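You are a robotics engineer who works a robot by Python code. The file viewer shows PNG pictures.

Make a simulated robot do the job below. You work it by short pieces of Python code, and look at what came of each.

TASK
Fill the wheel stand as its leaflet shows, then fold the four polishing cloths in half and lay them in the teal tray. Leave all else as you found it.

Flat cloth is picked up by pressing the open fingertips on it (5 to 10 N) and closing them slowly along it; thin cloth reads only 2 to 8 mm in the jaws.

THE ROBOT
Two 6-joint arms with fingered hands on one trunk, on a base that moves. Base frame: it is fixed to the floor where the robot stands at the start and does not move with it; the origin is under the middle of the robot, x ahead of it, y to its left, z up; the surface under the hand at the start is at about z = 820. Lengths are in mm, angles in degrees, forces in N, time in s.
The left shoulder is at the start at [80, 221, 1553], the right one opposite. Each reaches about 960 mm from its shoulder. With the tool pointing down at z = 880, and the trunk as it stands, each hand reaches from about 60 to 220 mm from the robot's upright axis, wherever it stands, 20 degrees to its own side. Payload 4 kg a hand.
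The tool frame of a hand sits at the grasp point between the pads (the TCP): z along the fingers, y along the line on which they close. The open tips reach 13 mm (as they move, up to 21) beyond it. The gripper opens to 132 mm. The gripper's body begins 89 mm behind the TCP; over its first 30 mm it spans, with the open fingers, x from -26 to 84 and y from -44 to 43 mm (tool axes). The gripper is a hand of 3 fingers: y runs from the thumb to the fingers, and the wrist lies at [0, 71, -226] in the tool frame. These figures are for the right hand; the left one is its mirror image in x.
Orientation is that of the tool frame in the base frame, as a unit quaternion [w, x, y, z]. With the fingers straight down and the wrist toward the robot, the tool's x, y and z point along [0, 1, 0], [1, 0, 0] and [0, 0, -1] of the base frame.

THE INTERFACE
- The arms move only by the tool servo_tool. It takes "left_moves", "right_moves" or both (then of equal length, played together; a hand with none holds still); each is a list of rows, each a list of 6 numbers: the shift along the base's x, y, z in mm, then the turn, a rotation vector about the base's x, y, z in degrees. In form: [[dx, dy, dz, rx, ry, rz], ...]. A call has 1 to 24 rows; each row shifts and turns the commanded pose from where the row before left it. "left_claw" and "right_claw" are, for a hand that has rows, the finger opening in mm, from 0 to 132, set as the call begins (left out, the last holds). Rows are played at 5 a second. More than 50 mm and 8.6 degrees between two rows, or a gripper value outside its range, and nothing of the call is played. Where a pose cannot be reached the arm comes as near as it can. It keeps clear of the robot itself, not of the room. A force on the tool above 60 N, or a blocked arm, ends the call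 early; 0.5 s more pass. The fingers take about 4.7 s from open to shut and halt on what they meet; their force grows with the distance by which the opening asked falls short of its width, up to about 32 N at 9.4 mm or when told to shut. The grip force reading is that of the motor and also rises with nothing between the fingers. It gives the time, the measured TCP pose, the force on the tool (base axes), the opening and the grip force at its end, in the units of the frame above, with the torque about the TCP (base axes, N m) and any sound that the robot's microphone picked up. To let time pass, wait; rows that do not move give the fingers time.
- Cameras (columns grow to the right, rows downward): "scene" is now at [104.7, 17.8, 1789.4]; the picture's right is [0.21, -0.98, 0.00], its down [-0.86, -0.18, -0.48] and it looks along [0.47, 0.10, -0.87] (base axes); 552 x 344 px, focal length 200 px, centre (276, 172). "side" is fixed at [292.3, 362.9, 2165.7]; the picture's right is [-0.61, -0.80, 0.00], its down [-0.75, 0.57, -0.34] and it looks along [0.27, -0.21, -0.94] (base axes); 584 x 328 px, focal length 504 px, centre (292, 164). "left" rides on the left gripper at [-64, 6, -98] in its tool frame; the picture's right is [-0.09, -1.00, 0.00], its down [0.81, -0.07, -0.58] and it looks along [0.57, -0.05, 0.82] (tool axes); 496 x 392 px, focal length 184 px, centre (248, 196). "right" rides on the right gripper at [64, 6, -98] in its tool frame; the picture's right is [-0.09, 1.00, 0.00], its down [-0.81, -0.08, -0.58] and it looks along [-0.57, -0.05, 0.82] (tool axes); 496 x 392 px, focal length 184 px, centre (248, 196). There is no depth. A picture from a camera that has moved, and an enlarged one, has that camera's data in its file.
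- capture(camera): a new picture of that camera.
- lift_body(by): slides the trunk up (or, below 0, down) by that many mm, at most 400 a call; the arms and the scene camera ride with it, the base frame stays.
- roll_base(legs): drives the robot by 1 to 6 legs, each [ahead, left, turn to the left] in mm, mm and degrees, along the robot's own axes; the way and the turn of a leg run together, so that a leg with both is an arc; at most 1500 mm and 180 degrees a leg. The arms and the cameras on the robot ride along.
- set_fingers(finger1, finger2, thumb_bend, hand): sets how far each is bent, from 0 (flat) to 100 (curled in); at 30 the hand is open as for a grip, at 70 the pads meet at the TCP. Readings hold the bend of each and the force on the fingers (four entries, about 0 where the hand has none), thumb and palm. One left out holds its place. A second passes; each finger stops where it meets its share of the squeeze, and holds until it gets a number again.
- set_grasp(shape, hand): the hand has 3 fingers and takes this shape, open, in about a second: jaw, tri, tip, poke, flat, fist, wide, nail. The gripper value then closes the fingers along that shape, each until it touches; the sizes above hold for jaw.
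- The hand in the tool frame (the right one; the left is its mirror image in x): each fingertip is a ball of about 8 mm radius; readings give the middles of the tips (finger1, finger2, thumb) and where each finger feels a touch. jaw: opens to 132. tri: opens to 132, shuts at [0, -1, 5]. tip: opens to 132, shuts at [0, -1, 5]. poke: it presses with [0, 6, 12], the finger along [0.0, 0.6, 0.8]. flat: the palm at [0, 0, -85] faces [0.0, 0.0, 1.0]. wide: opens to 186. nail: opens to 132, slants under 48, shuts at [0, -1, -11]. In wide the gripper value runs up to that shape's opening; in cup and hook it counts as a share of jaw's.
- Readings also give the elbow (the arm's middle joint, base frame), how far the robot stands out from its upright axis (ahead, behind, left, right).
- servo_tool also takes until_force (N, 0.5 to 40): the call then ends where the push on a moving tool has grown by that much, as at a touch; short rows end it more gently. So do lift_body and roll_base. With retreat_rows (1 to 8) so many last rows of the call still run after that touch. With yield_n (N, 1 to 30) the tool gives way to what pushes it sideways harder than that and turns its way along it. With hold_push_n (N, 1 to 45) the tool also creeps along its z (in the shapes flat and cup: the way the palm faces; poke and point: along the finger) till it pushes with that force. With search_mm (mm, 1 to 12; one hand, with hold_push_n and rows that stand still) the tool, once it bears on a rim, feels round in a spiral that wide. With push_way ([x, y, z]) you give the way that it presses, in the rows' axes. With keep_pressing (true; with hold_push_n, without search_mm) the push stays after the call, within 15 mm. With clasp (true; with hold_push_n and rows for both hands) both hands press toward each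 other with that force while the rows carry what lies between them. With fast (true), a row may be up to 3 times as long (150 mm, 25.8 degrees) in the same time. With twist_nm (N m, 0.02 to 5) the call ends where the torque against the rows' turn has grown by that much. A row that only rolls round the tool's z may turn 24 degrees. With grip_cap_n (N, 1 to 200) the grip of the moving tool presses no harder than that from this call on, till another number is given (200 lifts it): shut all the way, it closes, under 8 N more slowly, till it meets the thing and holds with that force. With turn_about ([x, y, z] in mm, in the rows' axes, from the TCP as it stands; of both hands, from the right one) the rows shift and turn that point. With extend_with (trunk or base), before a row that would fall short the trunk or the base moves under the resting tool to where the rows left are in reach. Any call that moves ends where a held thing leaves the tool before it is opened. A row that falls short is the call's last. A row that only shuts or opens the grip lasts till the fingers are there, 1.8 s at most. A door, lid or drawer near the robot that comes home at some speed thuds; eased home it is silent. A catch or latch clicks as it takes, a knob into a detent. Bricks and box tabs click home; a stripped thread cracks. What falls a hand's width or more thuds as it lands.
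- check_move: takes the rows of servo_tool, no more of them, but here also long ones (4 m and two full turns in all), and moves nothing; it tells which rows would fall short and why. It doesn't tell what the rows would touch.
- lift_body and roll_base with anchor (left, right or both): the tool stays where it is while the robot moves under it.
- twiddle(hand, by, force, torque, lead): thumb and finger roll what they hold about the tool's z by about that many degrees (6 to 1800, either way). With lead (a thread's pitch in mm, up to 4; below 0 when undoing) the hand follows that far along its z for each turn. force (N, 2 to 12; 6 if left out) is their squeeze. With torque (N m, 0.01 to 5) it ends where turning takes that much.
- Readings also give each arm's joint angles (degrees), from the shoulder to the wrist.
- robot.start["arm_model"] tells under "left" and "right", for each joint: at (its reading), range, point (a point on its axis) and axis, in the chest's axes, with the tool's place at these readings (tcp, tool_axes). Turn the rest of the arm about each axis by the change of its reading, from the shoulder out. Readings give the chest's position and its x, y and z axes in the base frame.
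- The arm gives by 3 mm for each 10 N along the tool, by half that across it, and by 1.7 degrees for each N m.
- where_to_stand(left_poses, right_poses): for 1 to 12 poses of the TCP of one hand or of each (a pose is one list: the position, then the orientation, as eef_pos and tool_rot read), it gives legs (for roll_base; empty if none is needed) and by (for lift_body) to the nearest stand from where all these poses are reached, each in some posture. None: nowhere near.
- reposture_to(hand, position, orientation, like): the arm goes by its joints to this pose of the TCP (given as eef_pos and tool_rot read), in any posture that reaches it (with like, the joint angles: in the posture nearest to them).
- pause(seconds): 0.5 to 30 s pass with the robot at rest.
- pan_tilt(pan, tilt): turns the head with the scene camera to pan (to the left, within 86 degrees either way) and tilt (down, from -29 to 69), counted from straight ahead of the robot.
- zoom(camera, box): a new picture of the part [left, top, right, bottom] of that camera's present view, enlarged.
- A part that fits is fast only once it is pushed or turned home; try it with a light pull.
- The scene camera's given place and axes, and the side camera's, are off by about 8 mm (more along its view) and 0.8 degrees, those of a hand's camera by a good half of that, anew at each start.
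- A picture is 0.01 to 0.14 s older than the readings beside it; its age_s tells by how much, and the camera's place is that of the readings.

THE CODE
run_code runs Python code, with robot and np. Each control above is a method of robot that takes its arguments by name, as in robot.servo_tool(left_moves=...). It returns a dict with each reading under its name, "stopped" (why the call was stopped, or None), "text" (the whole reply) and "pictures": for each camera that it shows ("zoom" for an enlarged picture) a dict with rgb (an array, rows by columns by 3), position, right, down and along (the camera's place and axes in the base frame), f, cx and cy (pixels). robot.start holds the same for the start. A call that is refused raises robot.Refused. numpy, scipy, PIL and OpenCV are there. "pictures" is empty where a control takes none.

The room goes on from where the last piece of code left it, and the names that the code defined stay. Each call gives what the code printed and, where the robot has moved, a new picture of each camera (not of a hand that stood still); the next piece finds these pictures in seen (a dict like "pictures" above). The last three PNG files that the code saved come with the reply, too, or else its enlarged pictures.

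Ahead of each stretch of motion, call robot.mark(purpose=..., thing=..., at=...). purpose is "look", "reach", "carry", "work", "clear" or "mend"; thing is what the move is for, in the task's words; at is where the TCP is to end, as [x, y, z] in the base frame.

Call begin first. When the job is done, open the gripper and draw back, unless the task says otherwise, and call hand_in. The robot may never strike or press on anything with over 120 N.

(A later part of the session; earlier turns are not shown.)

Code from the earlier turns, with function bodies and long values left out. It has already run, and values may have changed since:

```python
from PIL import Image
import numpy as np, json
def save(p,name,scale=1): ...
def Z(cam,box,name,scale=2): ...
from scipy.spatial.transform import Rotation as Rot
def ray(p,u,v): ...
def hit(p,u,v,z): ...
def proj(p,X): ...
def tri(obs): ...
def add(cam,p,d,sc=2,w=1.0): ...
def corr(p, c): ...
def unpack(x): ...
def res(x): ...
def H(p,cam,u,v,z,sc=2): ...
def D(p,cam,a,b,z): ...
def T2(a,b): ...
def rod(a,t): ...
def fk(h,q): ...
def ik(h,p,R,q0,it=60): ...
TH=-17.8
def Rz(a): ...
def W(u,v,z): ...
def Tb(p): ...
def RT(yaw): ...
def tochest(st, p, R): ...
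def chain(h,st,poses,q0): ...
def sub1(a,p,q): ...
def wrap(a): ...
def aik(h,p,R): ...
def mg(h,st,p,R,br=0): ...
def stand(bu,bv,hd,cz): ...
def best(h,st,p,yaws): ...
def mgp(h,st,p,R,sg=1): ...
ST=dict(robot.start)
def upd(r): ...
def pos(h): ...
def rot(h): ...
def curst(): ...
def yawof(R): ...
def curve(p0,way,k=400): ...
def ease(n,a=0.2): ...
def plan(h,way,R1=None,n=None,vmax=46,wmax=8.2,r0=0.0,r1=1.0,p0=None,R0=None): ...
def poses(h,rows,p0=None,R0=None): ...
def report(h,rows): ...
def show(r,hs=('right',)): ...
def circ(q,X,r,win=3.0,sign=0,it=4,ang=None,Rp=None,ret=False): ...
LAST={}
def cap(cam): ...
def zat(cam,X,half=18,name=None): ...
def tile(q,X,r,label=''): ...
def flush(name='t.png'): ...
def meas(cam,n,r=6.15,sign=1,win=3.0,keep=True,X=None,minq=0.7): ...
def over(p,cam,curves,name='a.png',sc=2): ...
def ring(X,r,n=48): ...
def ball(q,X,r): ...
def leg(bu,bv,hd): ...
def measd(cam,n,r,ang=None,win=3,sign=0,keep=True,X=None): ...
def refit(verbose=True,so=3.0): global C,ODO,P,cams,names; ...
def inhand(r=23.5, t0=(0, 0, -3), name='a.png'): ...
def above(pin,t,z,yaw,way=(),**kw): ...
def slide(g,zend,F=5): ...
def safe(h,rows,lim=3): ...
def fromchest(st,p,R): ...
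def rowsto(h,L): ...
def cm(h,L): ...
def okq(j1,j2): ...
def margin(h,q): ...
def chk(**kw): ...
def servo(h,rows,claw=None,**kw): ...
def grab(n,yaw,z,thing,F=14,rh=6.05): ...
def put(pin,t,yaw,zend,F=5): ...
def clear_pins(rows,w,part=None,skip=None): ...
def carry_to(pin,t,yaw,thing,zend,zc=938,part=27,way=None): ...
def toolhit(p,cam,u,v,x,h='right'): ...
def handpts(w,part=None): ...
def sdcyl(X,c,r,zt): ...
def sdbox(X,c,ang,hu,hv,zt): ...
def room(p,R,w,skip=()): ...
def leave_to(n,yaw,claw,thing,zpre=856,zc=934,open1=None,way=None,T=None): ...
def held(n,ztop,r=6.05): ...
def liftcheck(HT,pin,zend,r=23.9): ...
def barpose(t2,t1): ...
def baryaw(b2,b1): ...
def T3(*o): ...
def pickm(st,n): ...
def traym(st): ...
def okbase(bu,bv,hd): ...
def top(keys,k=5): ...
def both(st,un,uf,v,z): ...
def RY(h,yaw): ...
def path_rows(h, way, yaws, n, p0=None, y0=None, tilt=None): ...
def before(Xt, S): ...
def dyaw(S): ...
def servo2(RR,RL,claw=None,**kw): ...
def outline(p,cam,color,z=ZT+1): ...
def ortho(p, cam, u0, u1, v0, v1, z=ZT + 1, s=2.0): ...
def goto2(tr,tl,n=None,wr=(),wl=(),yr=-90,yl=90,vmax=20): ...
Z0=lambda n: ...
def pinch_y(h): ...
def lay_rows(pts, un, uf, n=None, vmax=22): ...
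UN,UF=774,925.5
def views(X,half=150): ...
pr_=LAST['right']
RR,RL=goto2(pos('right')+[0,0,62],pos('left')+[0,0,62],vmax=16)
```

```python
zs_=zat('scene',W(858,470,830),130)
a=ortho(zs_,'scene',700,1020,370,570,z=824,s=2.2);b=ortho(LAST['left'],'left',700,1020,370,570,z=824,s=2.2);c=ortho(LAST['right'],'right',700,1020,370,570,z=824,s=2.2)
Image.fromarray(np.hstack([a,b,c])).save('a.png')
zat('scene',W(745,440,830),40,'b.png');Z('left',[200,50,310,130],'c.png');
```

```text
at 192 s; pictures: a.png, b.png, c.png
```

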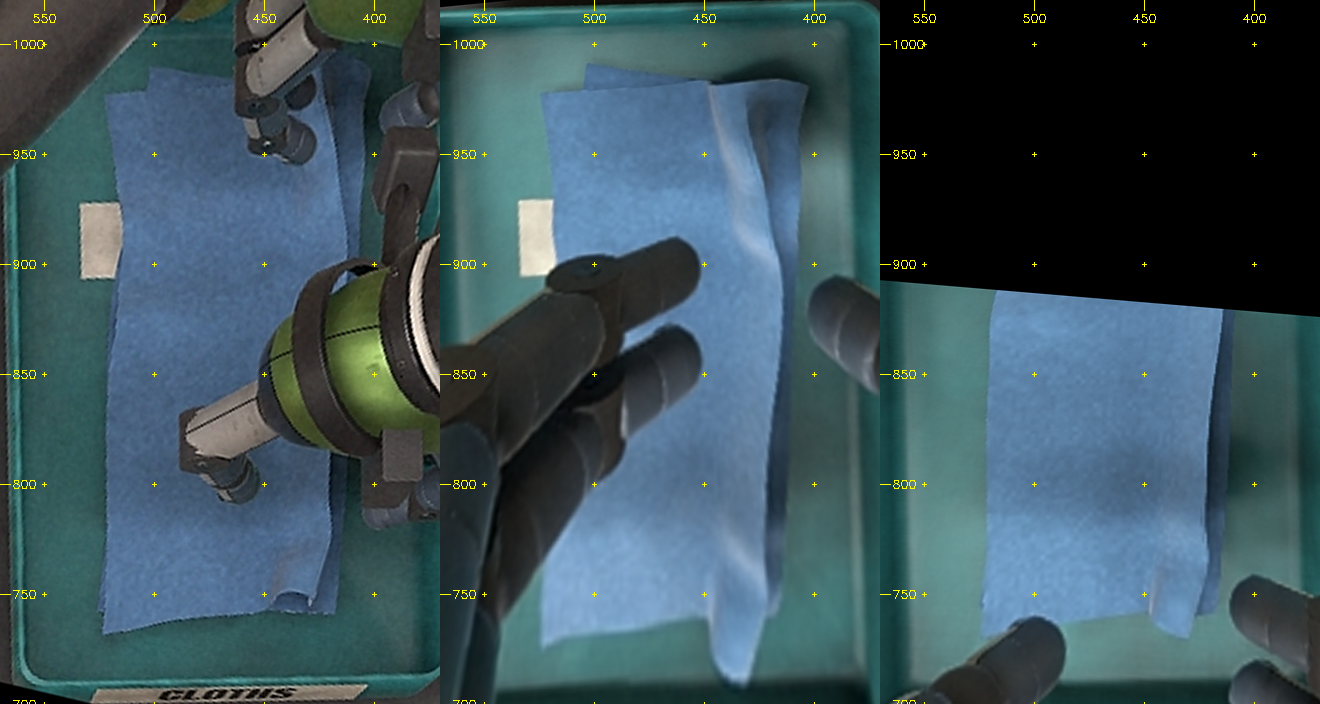

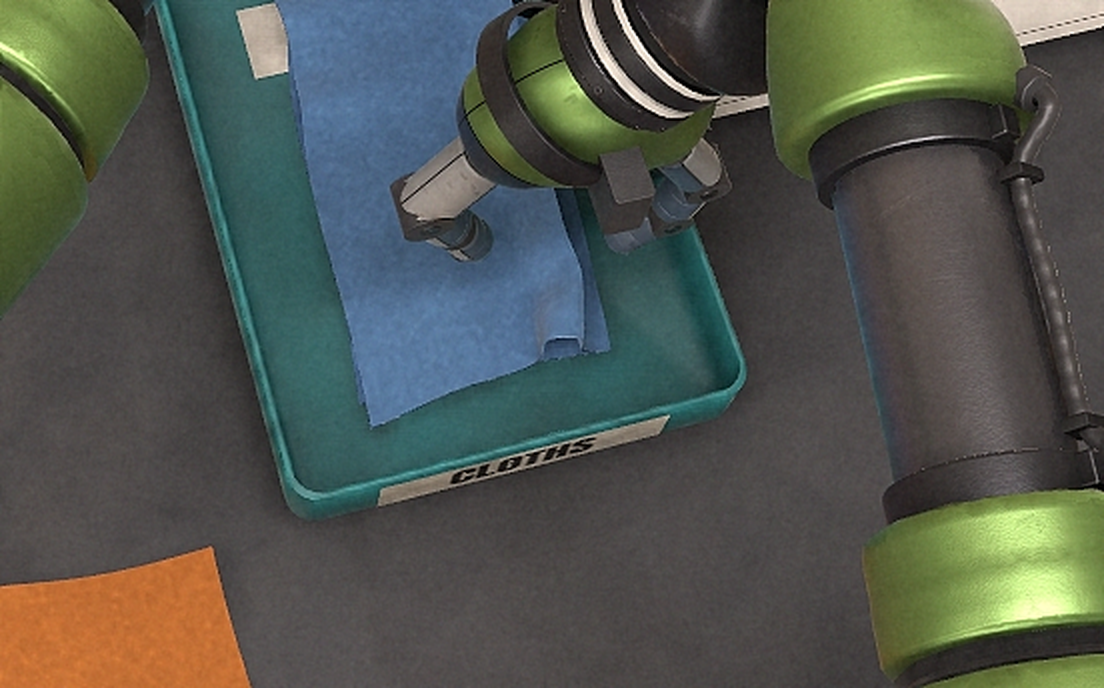

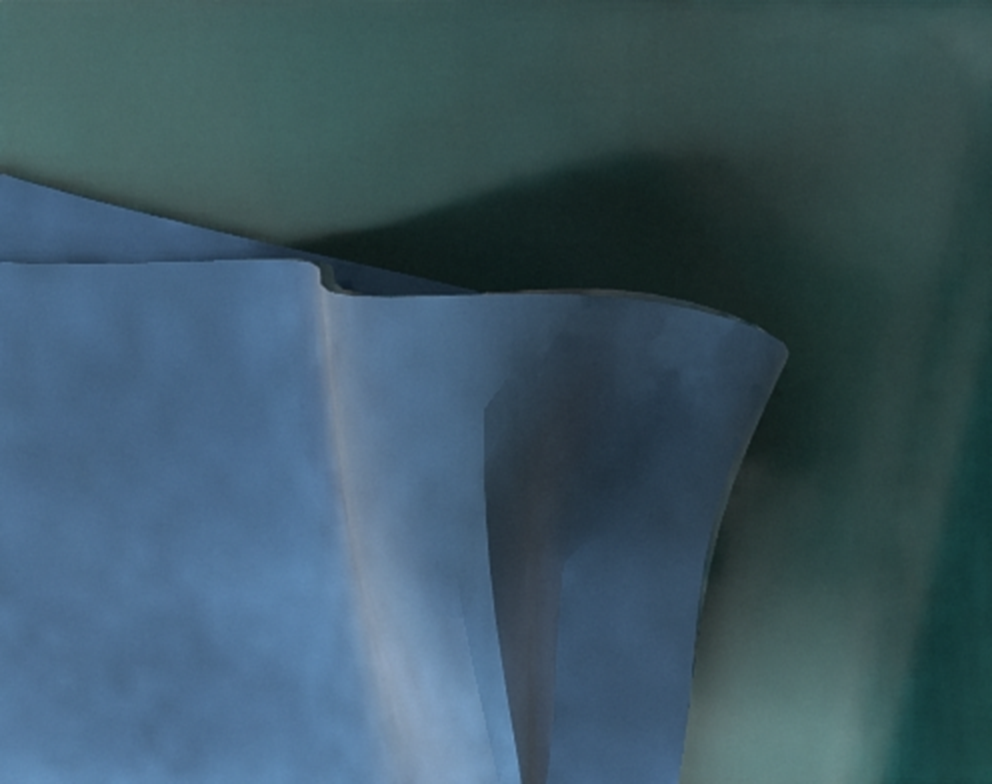

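```python
wr=[W(745,580,910),W(620,700,885),W(497,723,858)];wl=[W(905,570,910),W(785,697,885),W(668,720,858)]
RR,RL=goto2(W(493,723.5,838),W(664,720,838),wr=wr,wl=wl,vmax=36)
report('right',RR);report('left',RL);print(clear_pins(RR,42));chk(right=RR,left=RL)
robot.mark(purpose='reach',thing='orange polishing cloth',at=W(493,723.5,835).tolist())
r=servo2(RR,RL,claw=38)
```

```text
right 15 rows; margins [22, 24, 27, 30, 33, 37, 40, 44, 48, 45, 39, 33, 28, 25, 24] end q [-82.6 -16.7  92.7  29.6 -44.7 132.1]
left 15 rows; margins [46, 42, 38, 34, 30, 25, 20, 16, 11, 6, 3, 4, 7, 9, 9] end q [  2.1 -33.8 102.8  43.4 -59.6  93.5]
pin clearance 162.2
162.1639413980709
right t 196.0 stop None pos [691.4 537.8 838.2] tab [493.9 723.4 838.2] yaw -90.1 zax [0.0, 0.002, -1.0] F [-0.3, -0.6, 0.2] w 39.3 grip 0.1
left t 196.0 stop None pos [852.  482.  838.3] tab [663.9 719.4 838.3] yaw 90.2 zax [-0.006, 0.001, -1.0] F [-0.4, -0.3, -0.7] w 37.8 grip 0.0
at 196 s; pictures: scene, right, left, side
```

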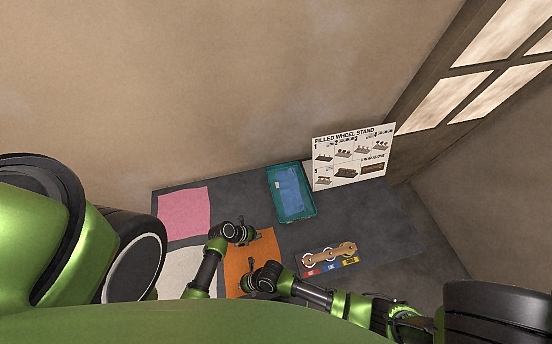

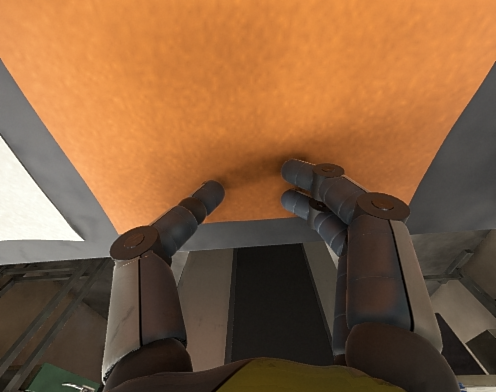

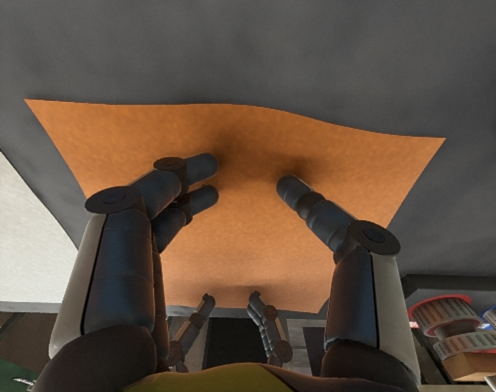

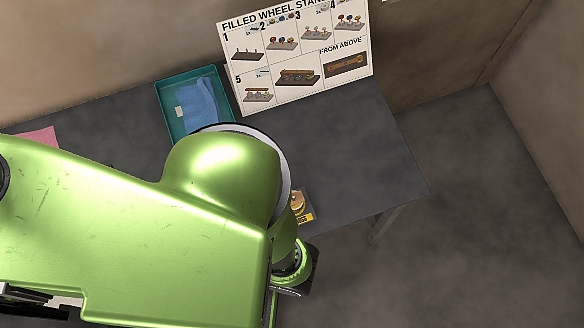

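```python
def trayview(z=824):
    cap('scene');zs_=zat('scene',W(858,470,830),115,'b.png');cap('side');zd=zat('side',W(858,470,830),115)
    a=ortho(zs_,'scene',690,1030,360,580,z=z,s=2.4);b=ortho(zd,'side',690,1030,360,580,z=z,s=2.4)
    Image.fromarray(np.hstack([a,b])).save('a.png')
trayview()
```

```text
at 196 s; pictures: b.png, a.png
```

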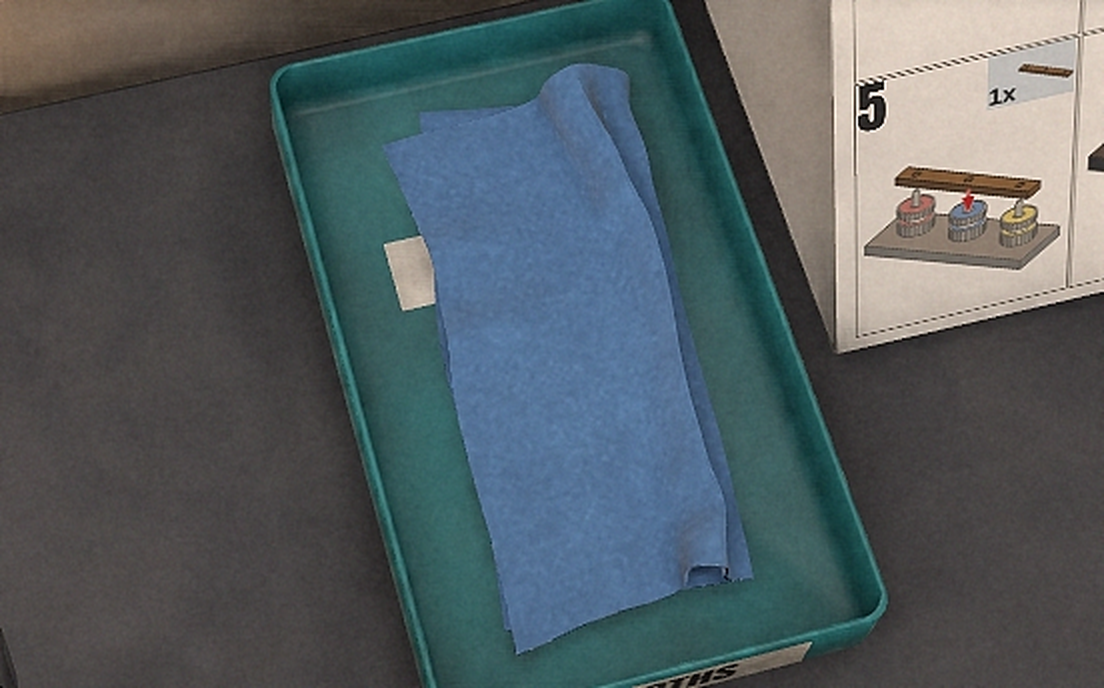

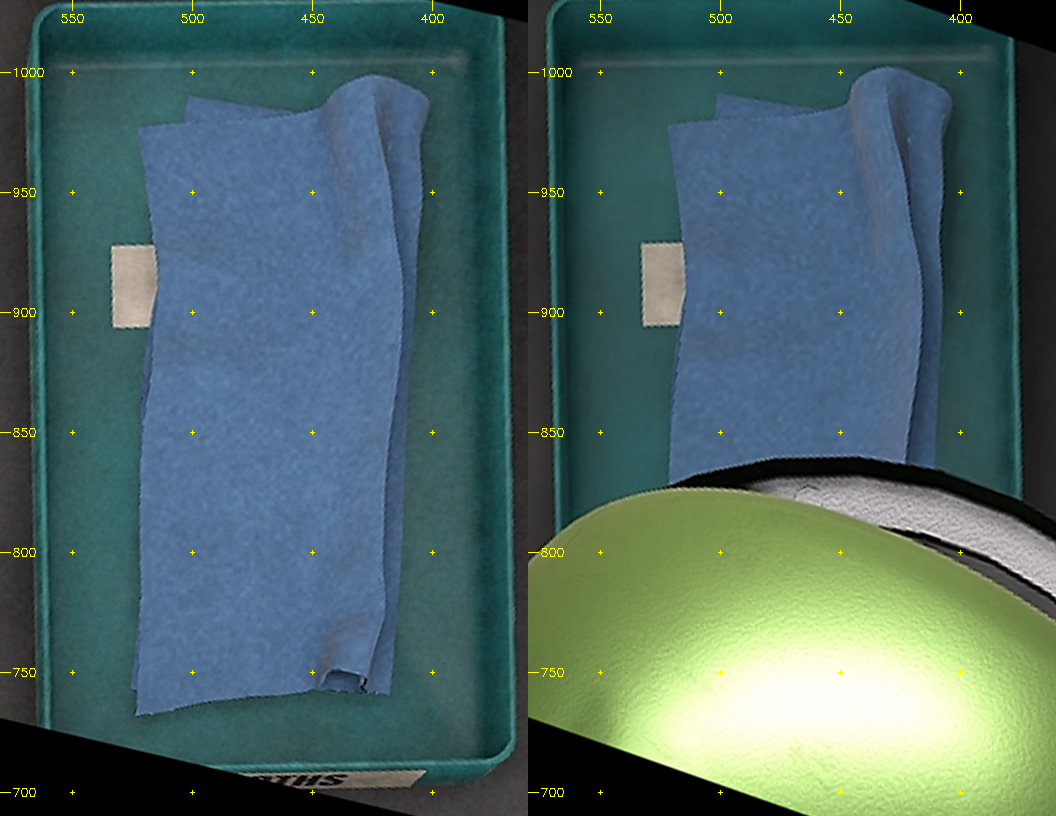

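```python
def press_pinch(thing):
    robot.mark(purpose='work',thing=thing,at=(pos('right')-[0,0,3]).tolist())
    r=servo2(Z0(6),Z0(6),hold_push_n=7)
    if min(ST['right_contact_force'][2],ST['left_contact_force'][2])<5: r=servo2(Z0(3),Z0(3),hold_push_n=7)
    r=servo2(Z0(3),Z0(3),claw=0,hold_push_n=7,grip_cap_n=20)
    for h in ('right','left'): print(ST[h+'_fingertips'])
    save(cap('left'),'b.png',2);save(cap('right'),'c.png',2)
press_pinch('orange polishing cloth')
```

```text
right t 197.6 stop None pos [692.  538.3 835.5] tab [494.3 724.1 835.5] yaw -90.3 zax [0.0, -0.0, -1.0] F [-0.8, -1.1, 8.9] w 37.2 grip 0.0
left t 197.6 stop None pos [852.4 482.  834.8] tab [664.2 719.5 834.8] yaw 90.3 zax [-0.001, 0.004, -1.0] F [-1.0, 1.1, 8.2] w 37.8 grip 0.1
right t 200.1 stop stopped in row 1 (left hand): the held thing left the tool; the commanded pose is now the measured one pos [692.1 538.4 834.9] tab [494.4 724.2 834.9] yaw -90.3 zax [-0.002, -0.002, -1.0] F [0.3, -0.2, 0.6] w 8.5 grip 20.0
left t 200.1 stop stopped in row 1 (left hand): the held thing left the tool; the commanded pose is now the measured one pos [852.5 481.6 834. ] tab [664.5 719.2 834. ] yaw 90.2 zax [-0.006, 0.001, -1.0] F [-0.5, -0.5, 3.6] w 0.3 grip 0.1
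[[12.1, 16.2, 4.3], [-11.9, 17.0, 2.3], [0.0, 5.4, -0.3]]
[[-12.0, 11.0, 4.5], [12.0, 10.6, 3.8], [0.3, -2.1, 2.7]]
at 200 s; pictures: scene, right, left, side, b.png, c.png
```

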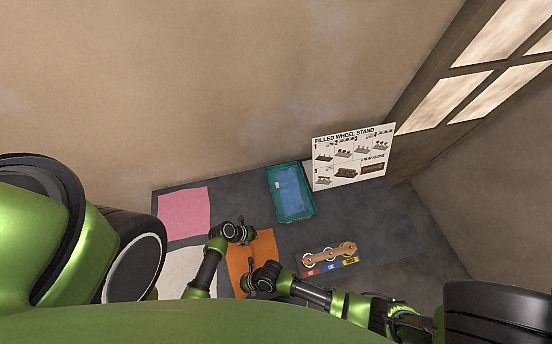

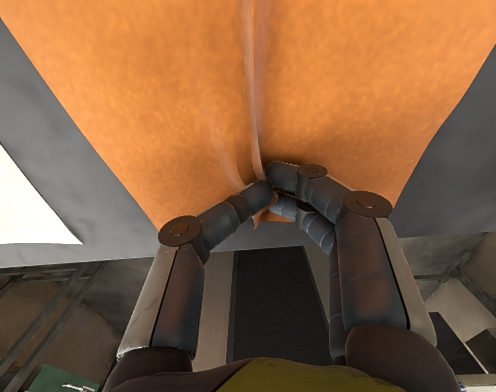

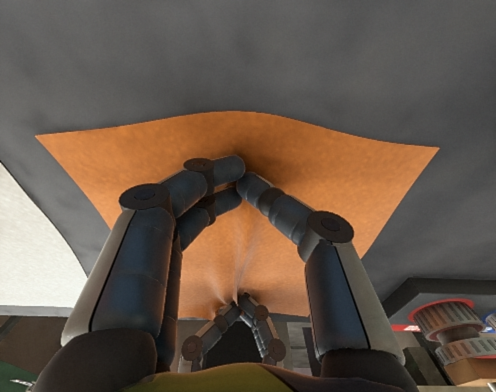

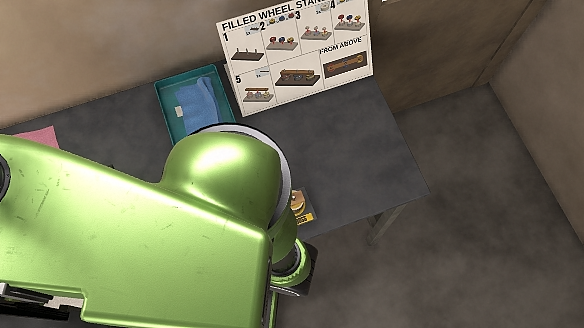

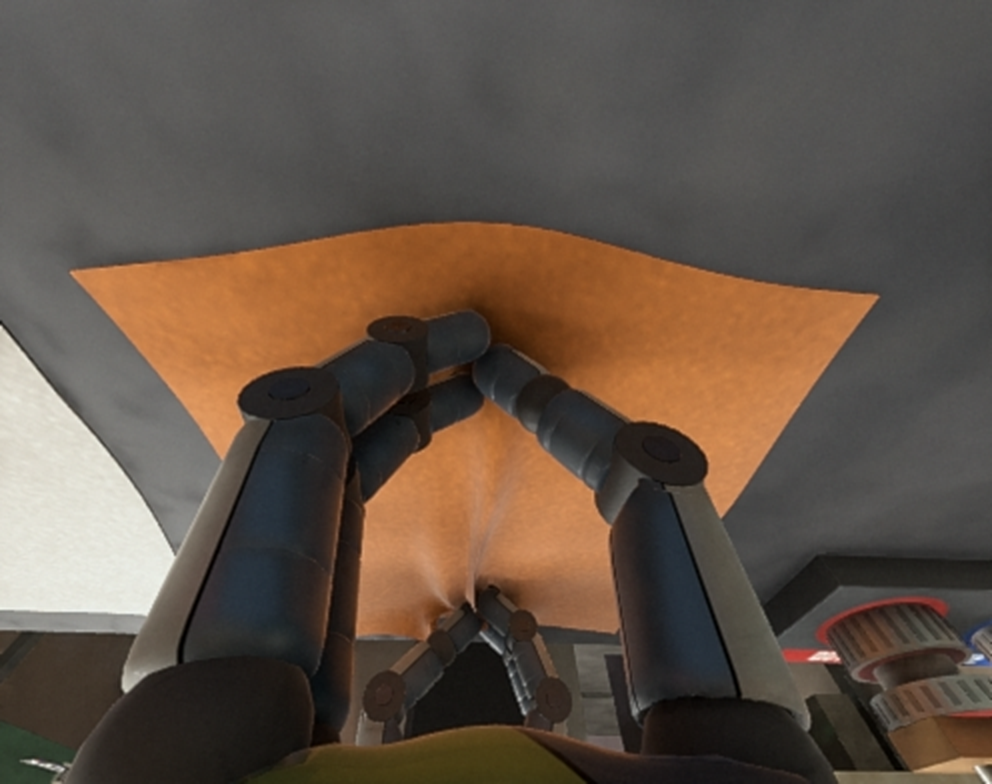

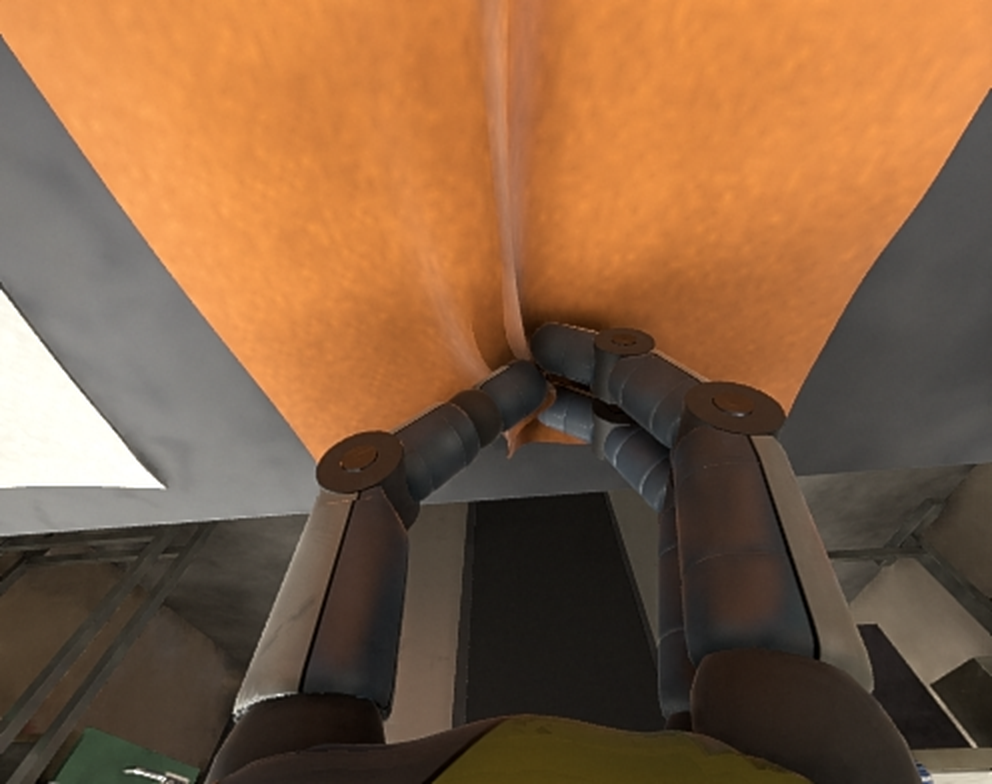

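```python
pl_=LAST['left'];print([Tb(hit(pl_,u/2,v/2,819)) for u,v in ((72,271),(879,295),(130,355),(812,382),(470,222))])
robot.mark(purpose='mend',thing='orange polishing cloth',at=pos('left').tolist())
r=servo('left',[[0,0,5,0,0,0],[0,0,3,0,0,0]])
```

```text
[array([681.3, 852.1, 819. ]), array([698.5, 598.9, 819. ]), array([651.9, 848.5, 819. ]), array([664.5, 600.4, 819. ]), array([707.2, 730.9, 819. ])]
left t 201.3 stop None pos [852.5 482.7 841. ] tab [664.1 720.2 841. ] yaw 90.2 zax [-0.006, 0.001, -1.0] F [-0.2, -0.6, -0.6] w 0.0 grip 20.2
at 202 s; pictures: scene, left, side
```

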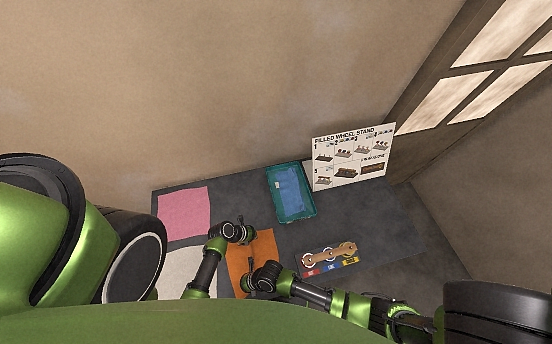

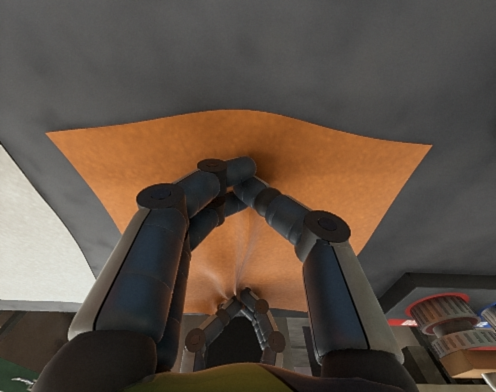

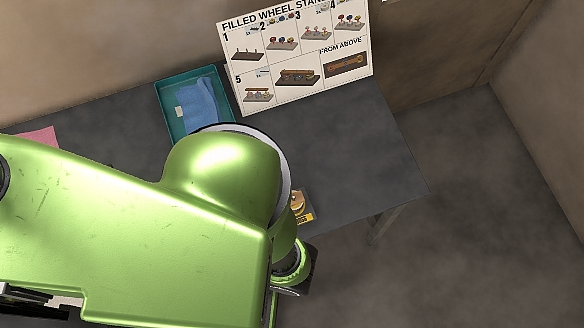

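```python
e=W(661,723,840)-pos('left')
r=servo('left',[np.r_[e,0,0,0],[0]*6,[0]*6,[0]*6,[0]*6,[0]*6,[0]*6,[0,0,-3,0,0,0]],claw=46)
r=servo('left',Z0(6),hold_push_n=8)
r=servo('left',Z0(6),claw=0,hold_push_n=8,grip_cap_n=20)
print(ST['left_fingertips'],ST['right_width'])
save(cap('left'),'b.png',2);save(cap('right'),'c.png',2)
```

```text
left t 204.0 stop None pos [850.2 485.5 837.3] tab [661.1 722.2 837.3] yaw 90.2 zax [-0.006, 0.001, -1.0] F [-0.2, 0.3, 0.8] w 45.1 grip 0.0
left t 205.3 stop None pos [850.6 485.6 834.9] tab [661.4 722.4 834.9] yaw 90.3 zax [-0.004, 0.003, -1.0] F [-1.4, 0.1, 7.6] w 45.9 grip 0.1
left t 208.5 stop None pos [850.5 485.6 832.8] tab [661.3 722.3 832.8] yaw 90.2 zax [-0.006, 0.001, -1.0] F [-0.6, 0.6, 8.2] w 10.9 grip 19.8
[[-11.6, 13.9, 3.0], [11.9, 14.4, 3.1], [-0.2, 0.0, -1.1]] 6.4
at 209 s; pictures: scene, left, side, b.png, c.png
```

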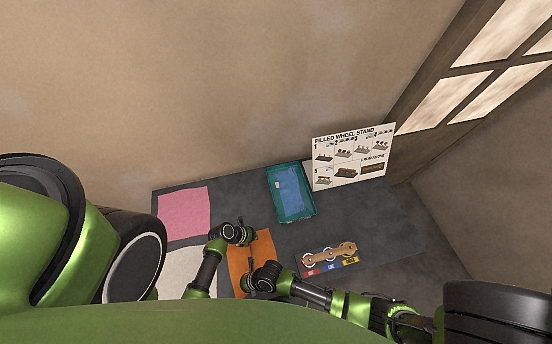

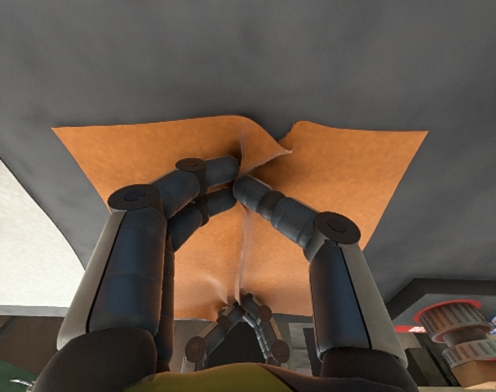

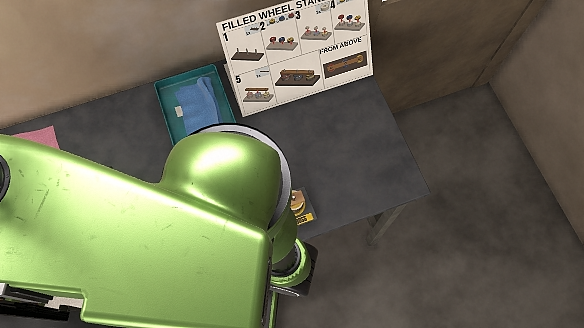

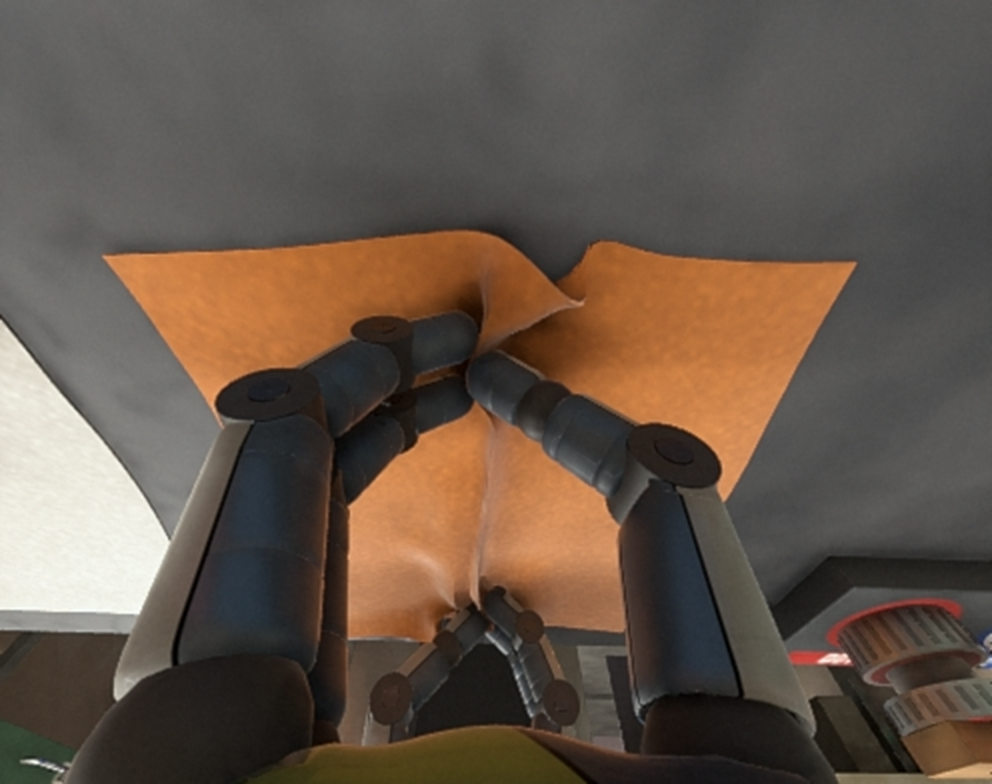

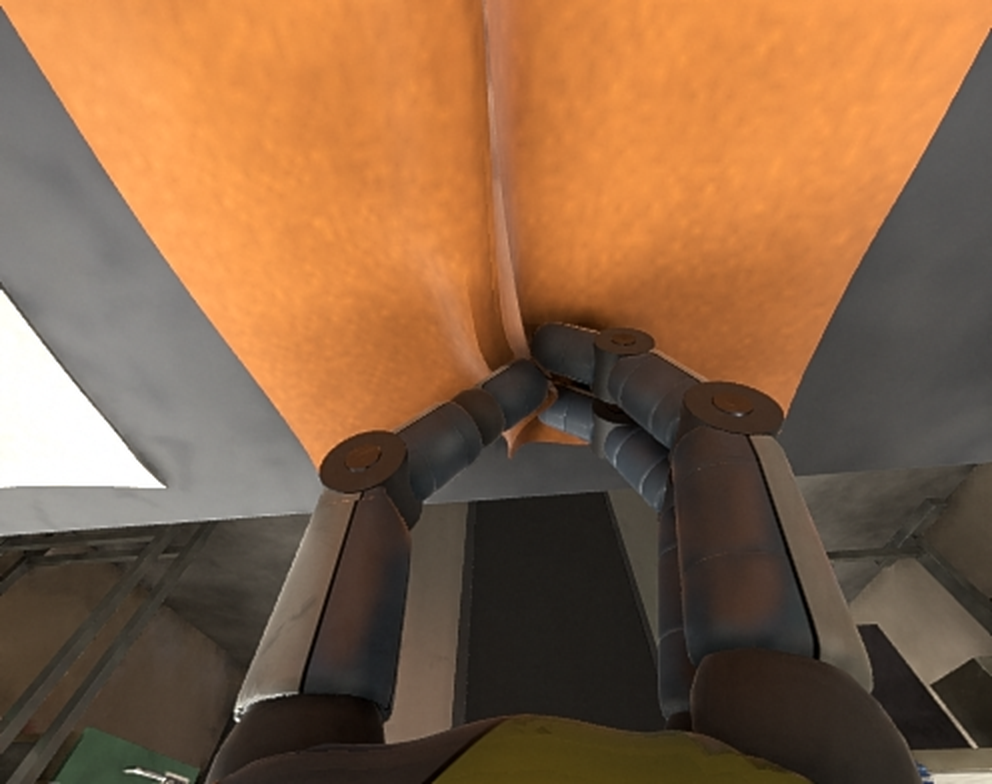

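```python
def pinch_pts():
    return Tb(pos('right')+rot('right')@[0,pinch_y('right'),0]),Tb(pos('left')+rot('left')@[0,pinch_y('left'),0])
def lift2(thing,z=960,du=0):
    a,b=pinch_pts();sep=np.linalg.norm((a-b)[:2])-0.7;m=(a+b)/2;print(a,b,sep)
    tr=W(m[0]-sep/2+du,m[1]+pinch_y('right'),z);tl=W(m[0]+sep/2+du,m[1]-pinch_y('left'),z)
    RR,RL=goto2(tr,tl,wr=[pos('right')+[0,0,35]],wl=[pos('left')+[0,0,35]],vmax=17);safe('right',RR);safe('left',RL,1);chk(right=RR,left=RL)
    robot.mark(purpose='work',thing=thing,at=tr.tolist())
    r=servo2(RR,RL);return sep,m
sep,m=lift2('orange polishing cloth',du=15)
views(W(590,722,900))
```

```text
[494.1 713.4 835.1] [661.3 729.4 832.8] 167.3028729872509
right 9 rows, min margin 25 end q [-80.6 -17.5 114.   24.  -64.  141.3]
left 9 rows, min margin 8 end q [  2.  -37.5 125.8  38.  -74.2 107.2]
right t 210.9 stop None pos [709.1 541.4 960.1] tab [509.7 732.3 960.1] yaw -90.3 zax [-0.002, 0.0, -1.0] F [1.5, -1.0, -0.2] w 6.4 grip 19.5
left t 210.9 stop None pos [862.3 474.  957.2] tab [676.1 714.9 957.2] yaw 90.1 zax [-0.0, -0.002, -1.0] F [-1.8, 0.3, -0.9] w 7.8 grip 20.5
at 213 s; pictures: scene, right, left, side, a.png, b.png, c.png
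```

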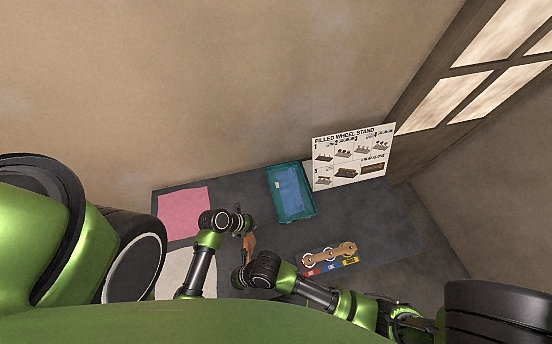

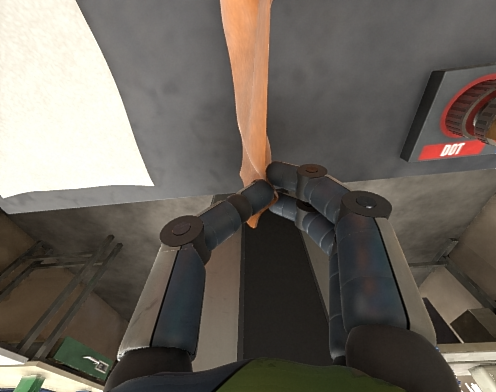

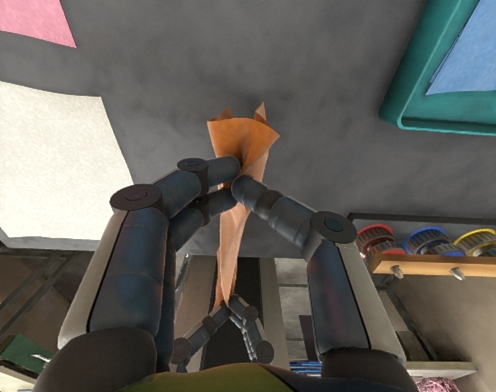

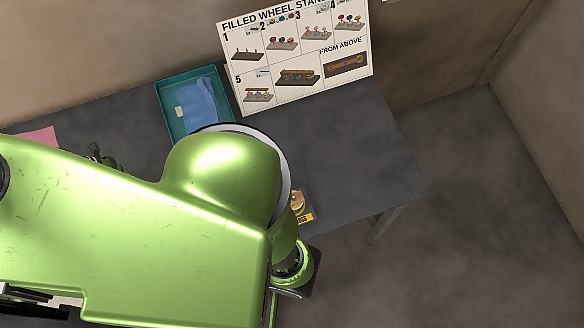

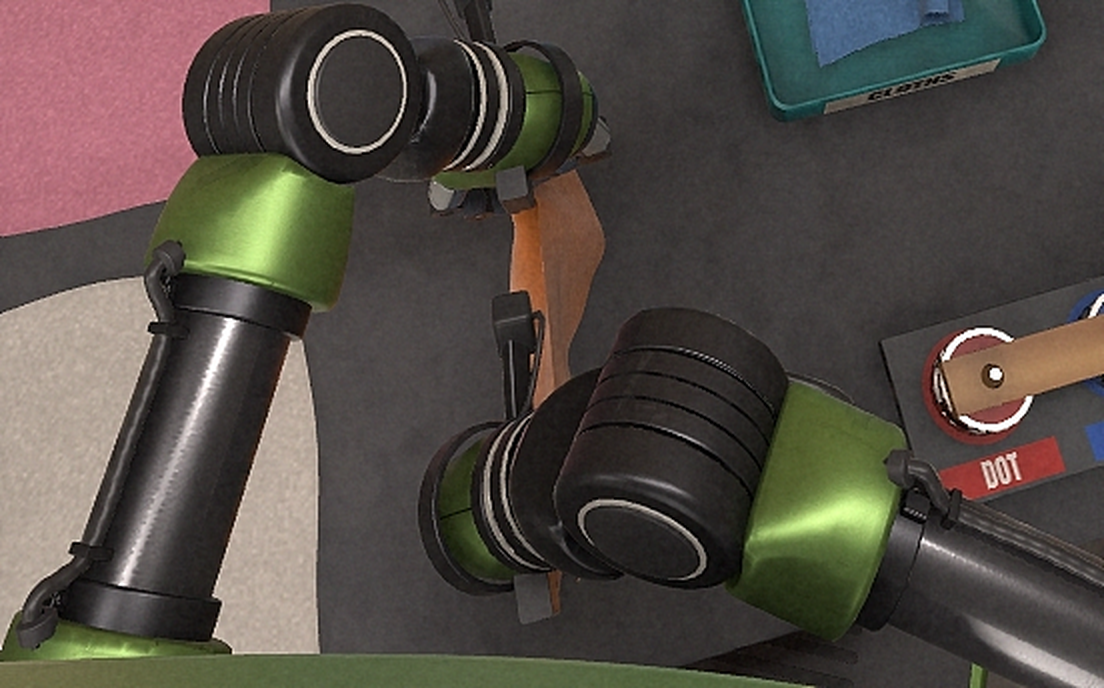

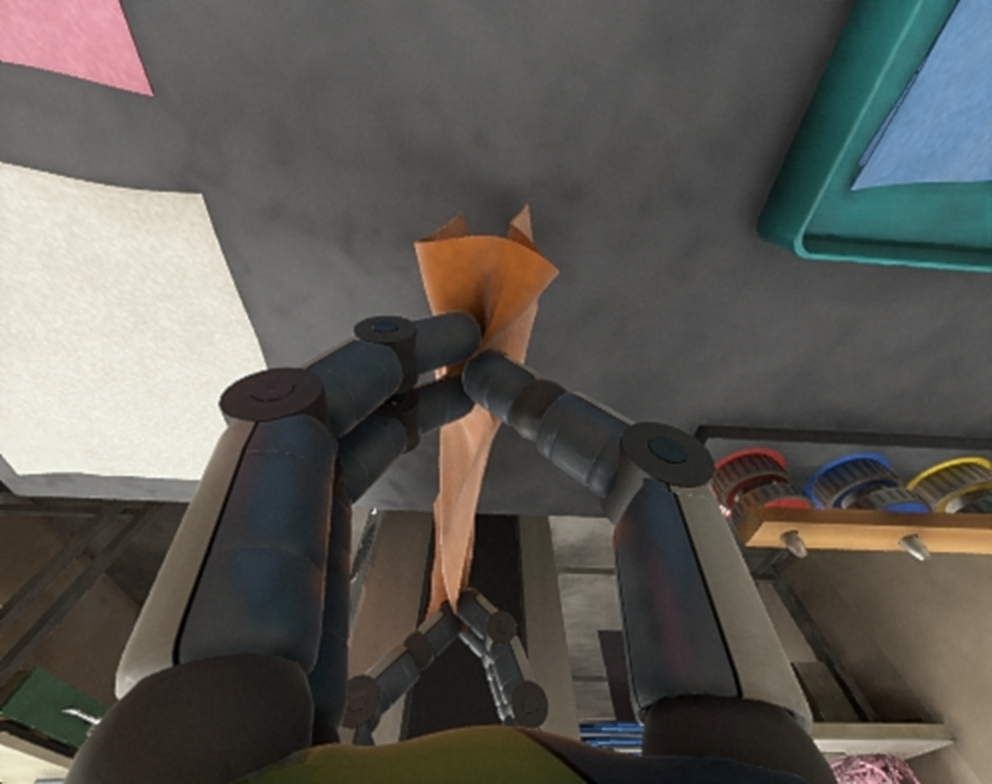

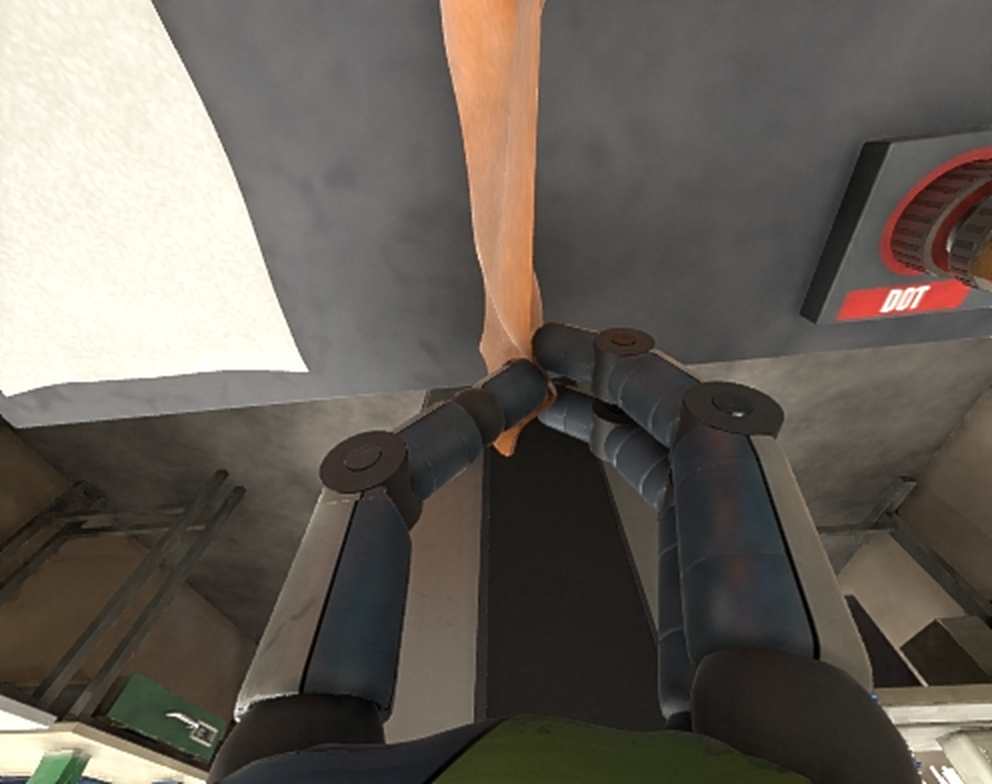

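```python
UN=773;UF=UN+166.3
RR,RL=lay_rows([(-140,685,962),(-20,645,956),(0,590,946)],UN,UF,vmax=34)
pR_=poses('right',RR)[-1];pL_=poses('left',RL)[-1]
def lay_path(pts,un,uf,vfast=34,vslow=18,vswitch=610):
    oR,oL=pinch_y('right'),pinch_y('left')
    out=[]
    cs={}
    for h,u,o in (('right',un,oR-1),('left',uf,1-oL)):
        cs[h]=curve(pos(h),[W(u+du,v+o,z) for du,v,z in pts],k=800)
    c=cs['right'];ds=np.linalg.norm(np.diff(c,axis=0),axis=1);L=np.r_[0,np.cumsum(ds)]
    vv=(c@Rz(TH))[:,1]-oR
    sp=np.interp(vv,[vswitch-40,vswitch+40],[vslow,vfast])*np.minimum(1,np.minimum(0.3+L/50,0.4+(L[-1]-L)/30))
    T=np.r_[0,np.cumsum(ds/sp[1:])];n=int(np.ceil(T[-1]));idx=np.interp(np.linspace(0,T[-1],n+1),T,np.arange(len(c)))
    for h,y in (('right',-90),('left',90)):
        pp=np.stack([np.interp(idx,np.arange(len(c)),cs[h][:,i]) for i in range(3)],1)
        rv=np.degrees(Rot.from_matrix(RT(y)@rot(h).T).as_rotvec())/n
        out.append(np.c_[np.diff(pp,axis=0),np.tile(rv,(n,1))])
    RR,RL=out;assert n<=24,n
    safe('right',RR);safe('left',RL,1);chk(right=RR,left=RL);return RR,RL
RR,RL=lay_path([(-140,685,962),(-20,645,956),(0,590,946),(0,530,927),(0,480,906),(0,462,896)],UN,UF,vfast=38,vslow=21)
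robot.mark(purpose='carry',thing='orange polishing cloth',at=W(UN,445,853).tolist())
r=servo2(RR,RL)
views(W(858,480,850))
```

```text
right 11 rows, min margin 30 end q [-37.1   6.6  87.3  39.1 -85.5 101.8]
left 11 rows, min margin 6 end q [ -0.3   8.5  84.9  36.7 -76.8 112.1]
right 17 rows, min margin 25 end q [-19.6   6.3  79.2  39.8 -90.3  83.1]
left 17 rows, min margin 6 end q [-13.5  21.9  57.6  36.5 -57.8 114.8]
right t 216.8 stop None pos [880.2 212.7 895.2] tab [773.  471.6 895.2] yaw -89.8 zax [0.002, 0.002, -1.0] F [1.6, 0.3, -0.3] w 6.4 grip 20.2
left t 216.8 stop None pos [1034.   145.3  895.3] tab [940.1 454.4 895.3] yaw 89.6 zax [-0.004, 0.003, -1.0] F [-1.2, 0.7, -0.3] w 7.7 grip 20.3
at 217 s; pictures: scene, right, left, side, a.png, b.png, c.png
```

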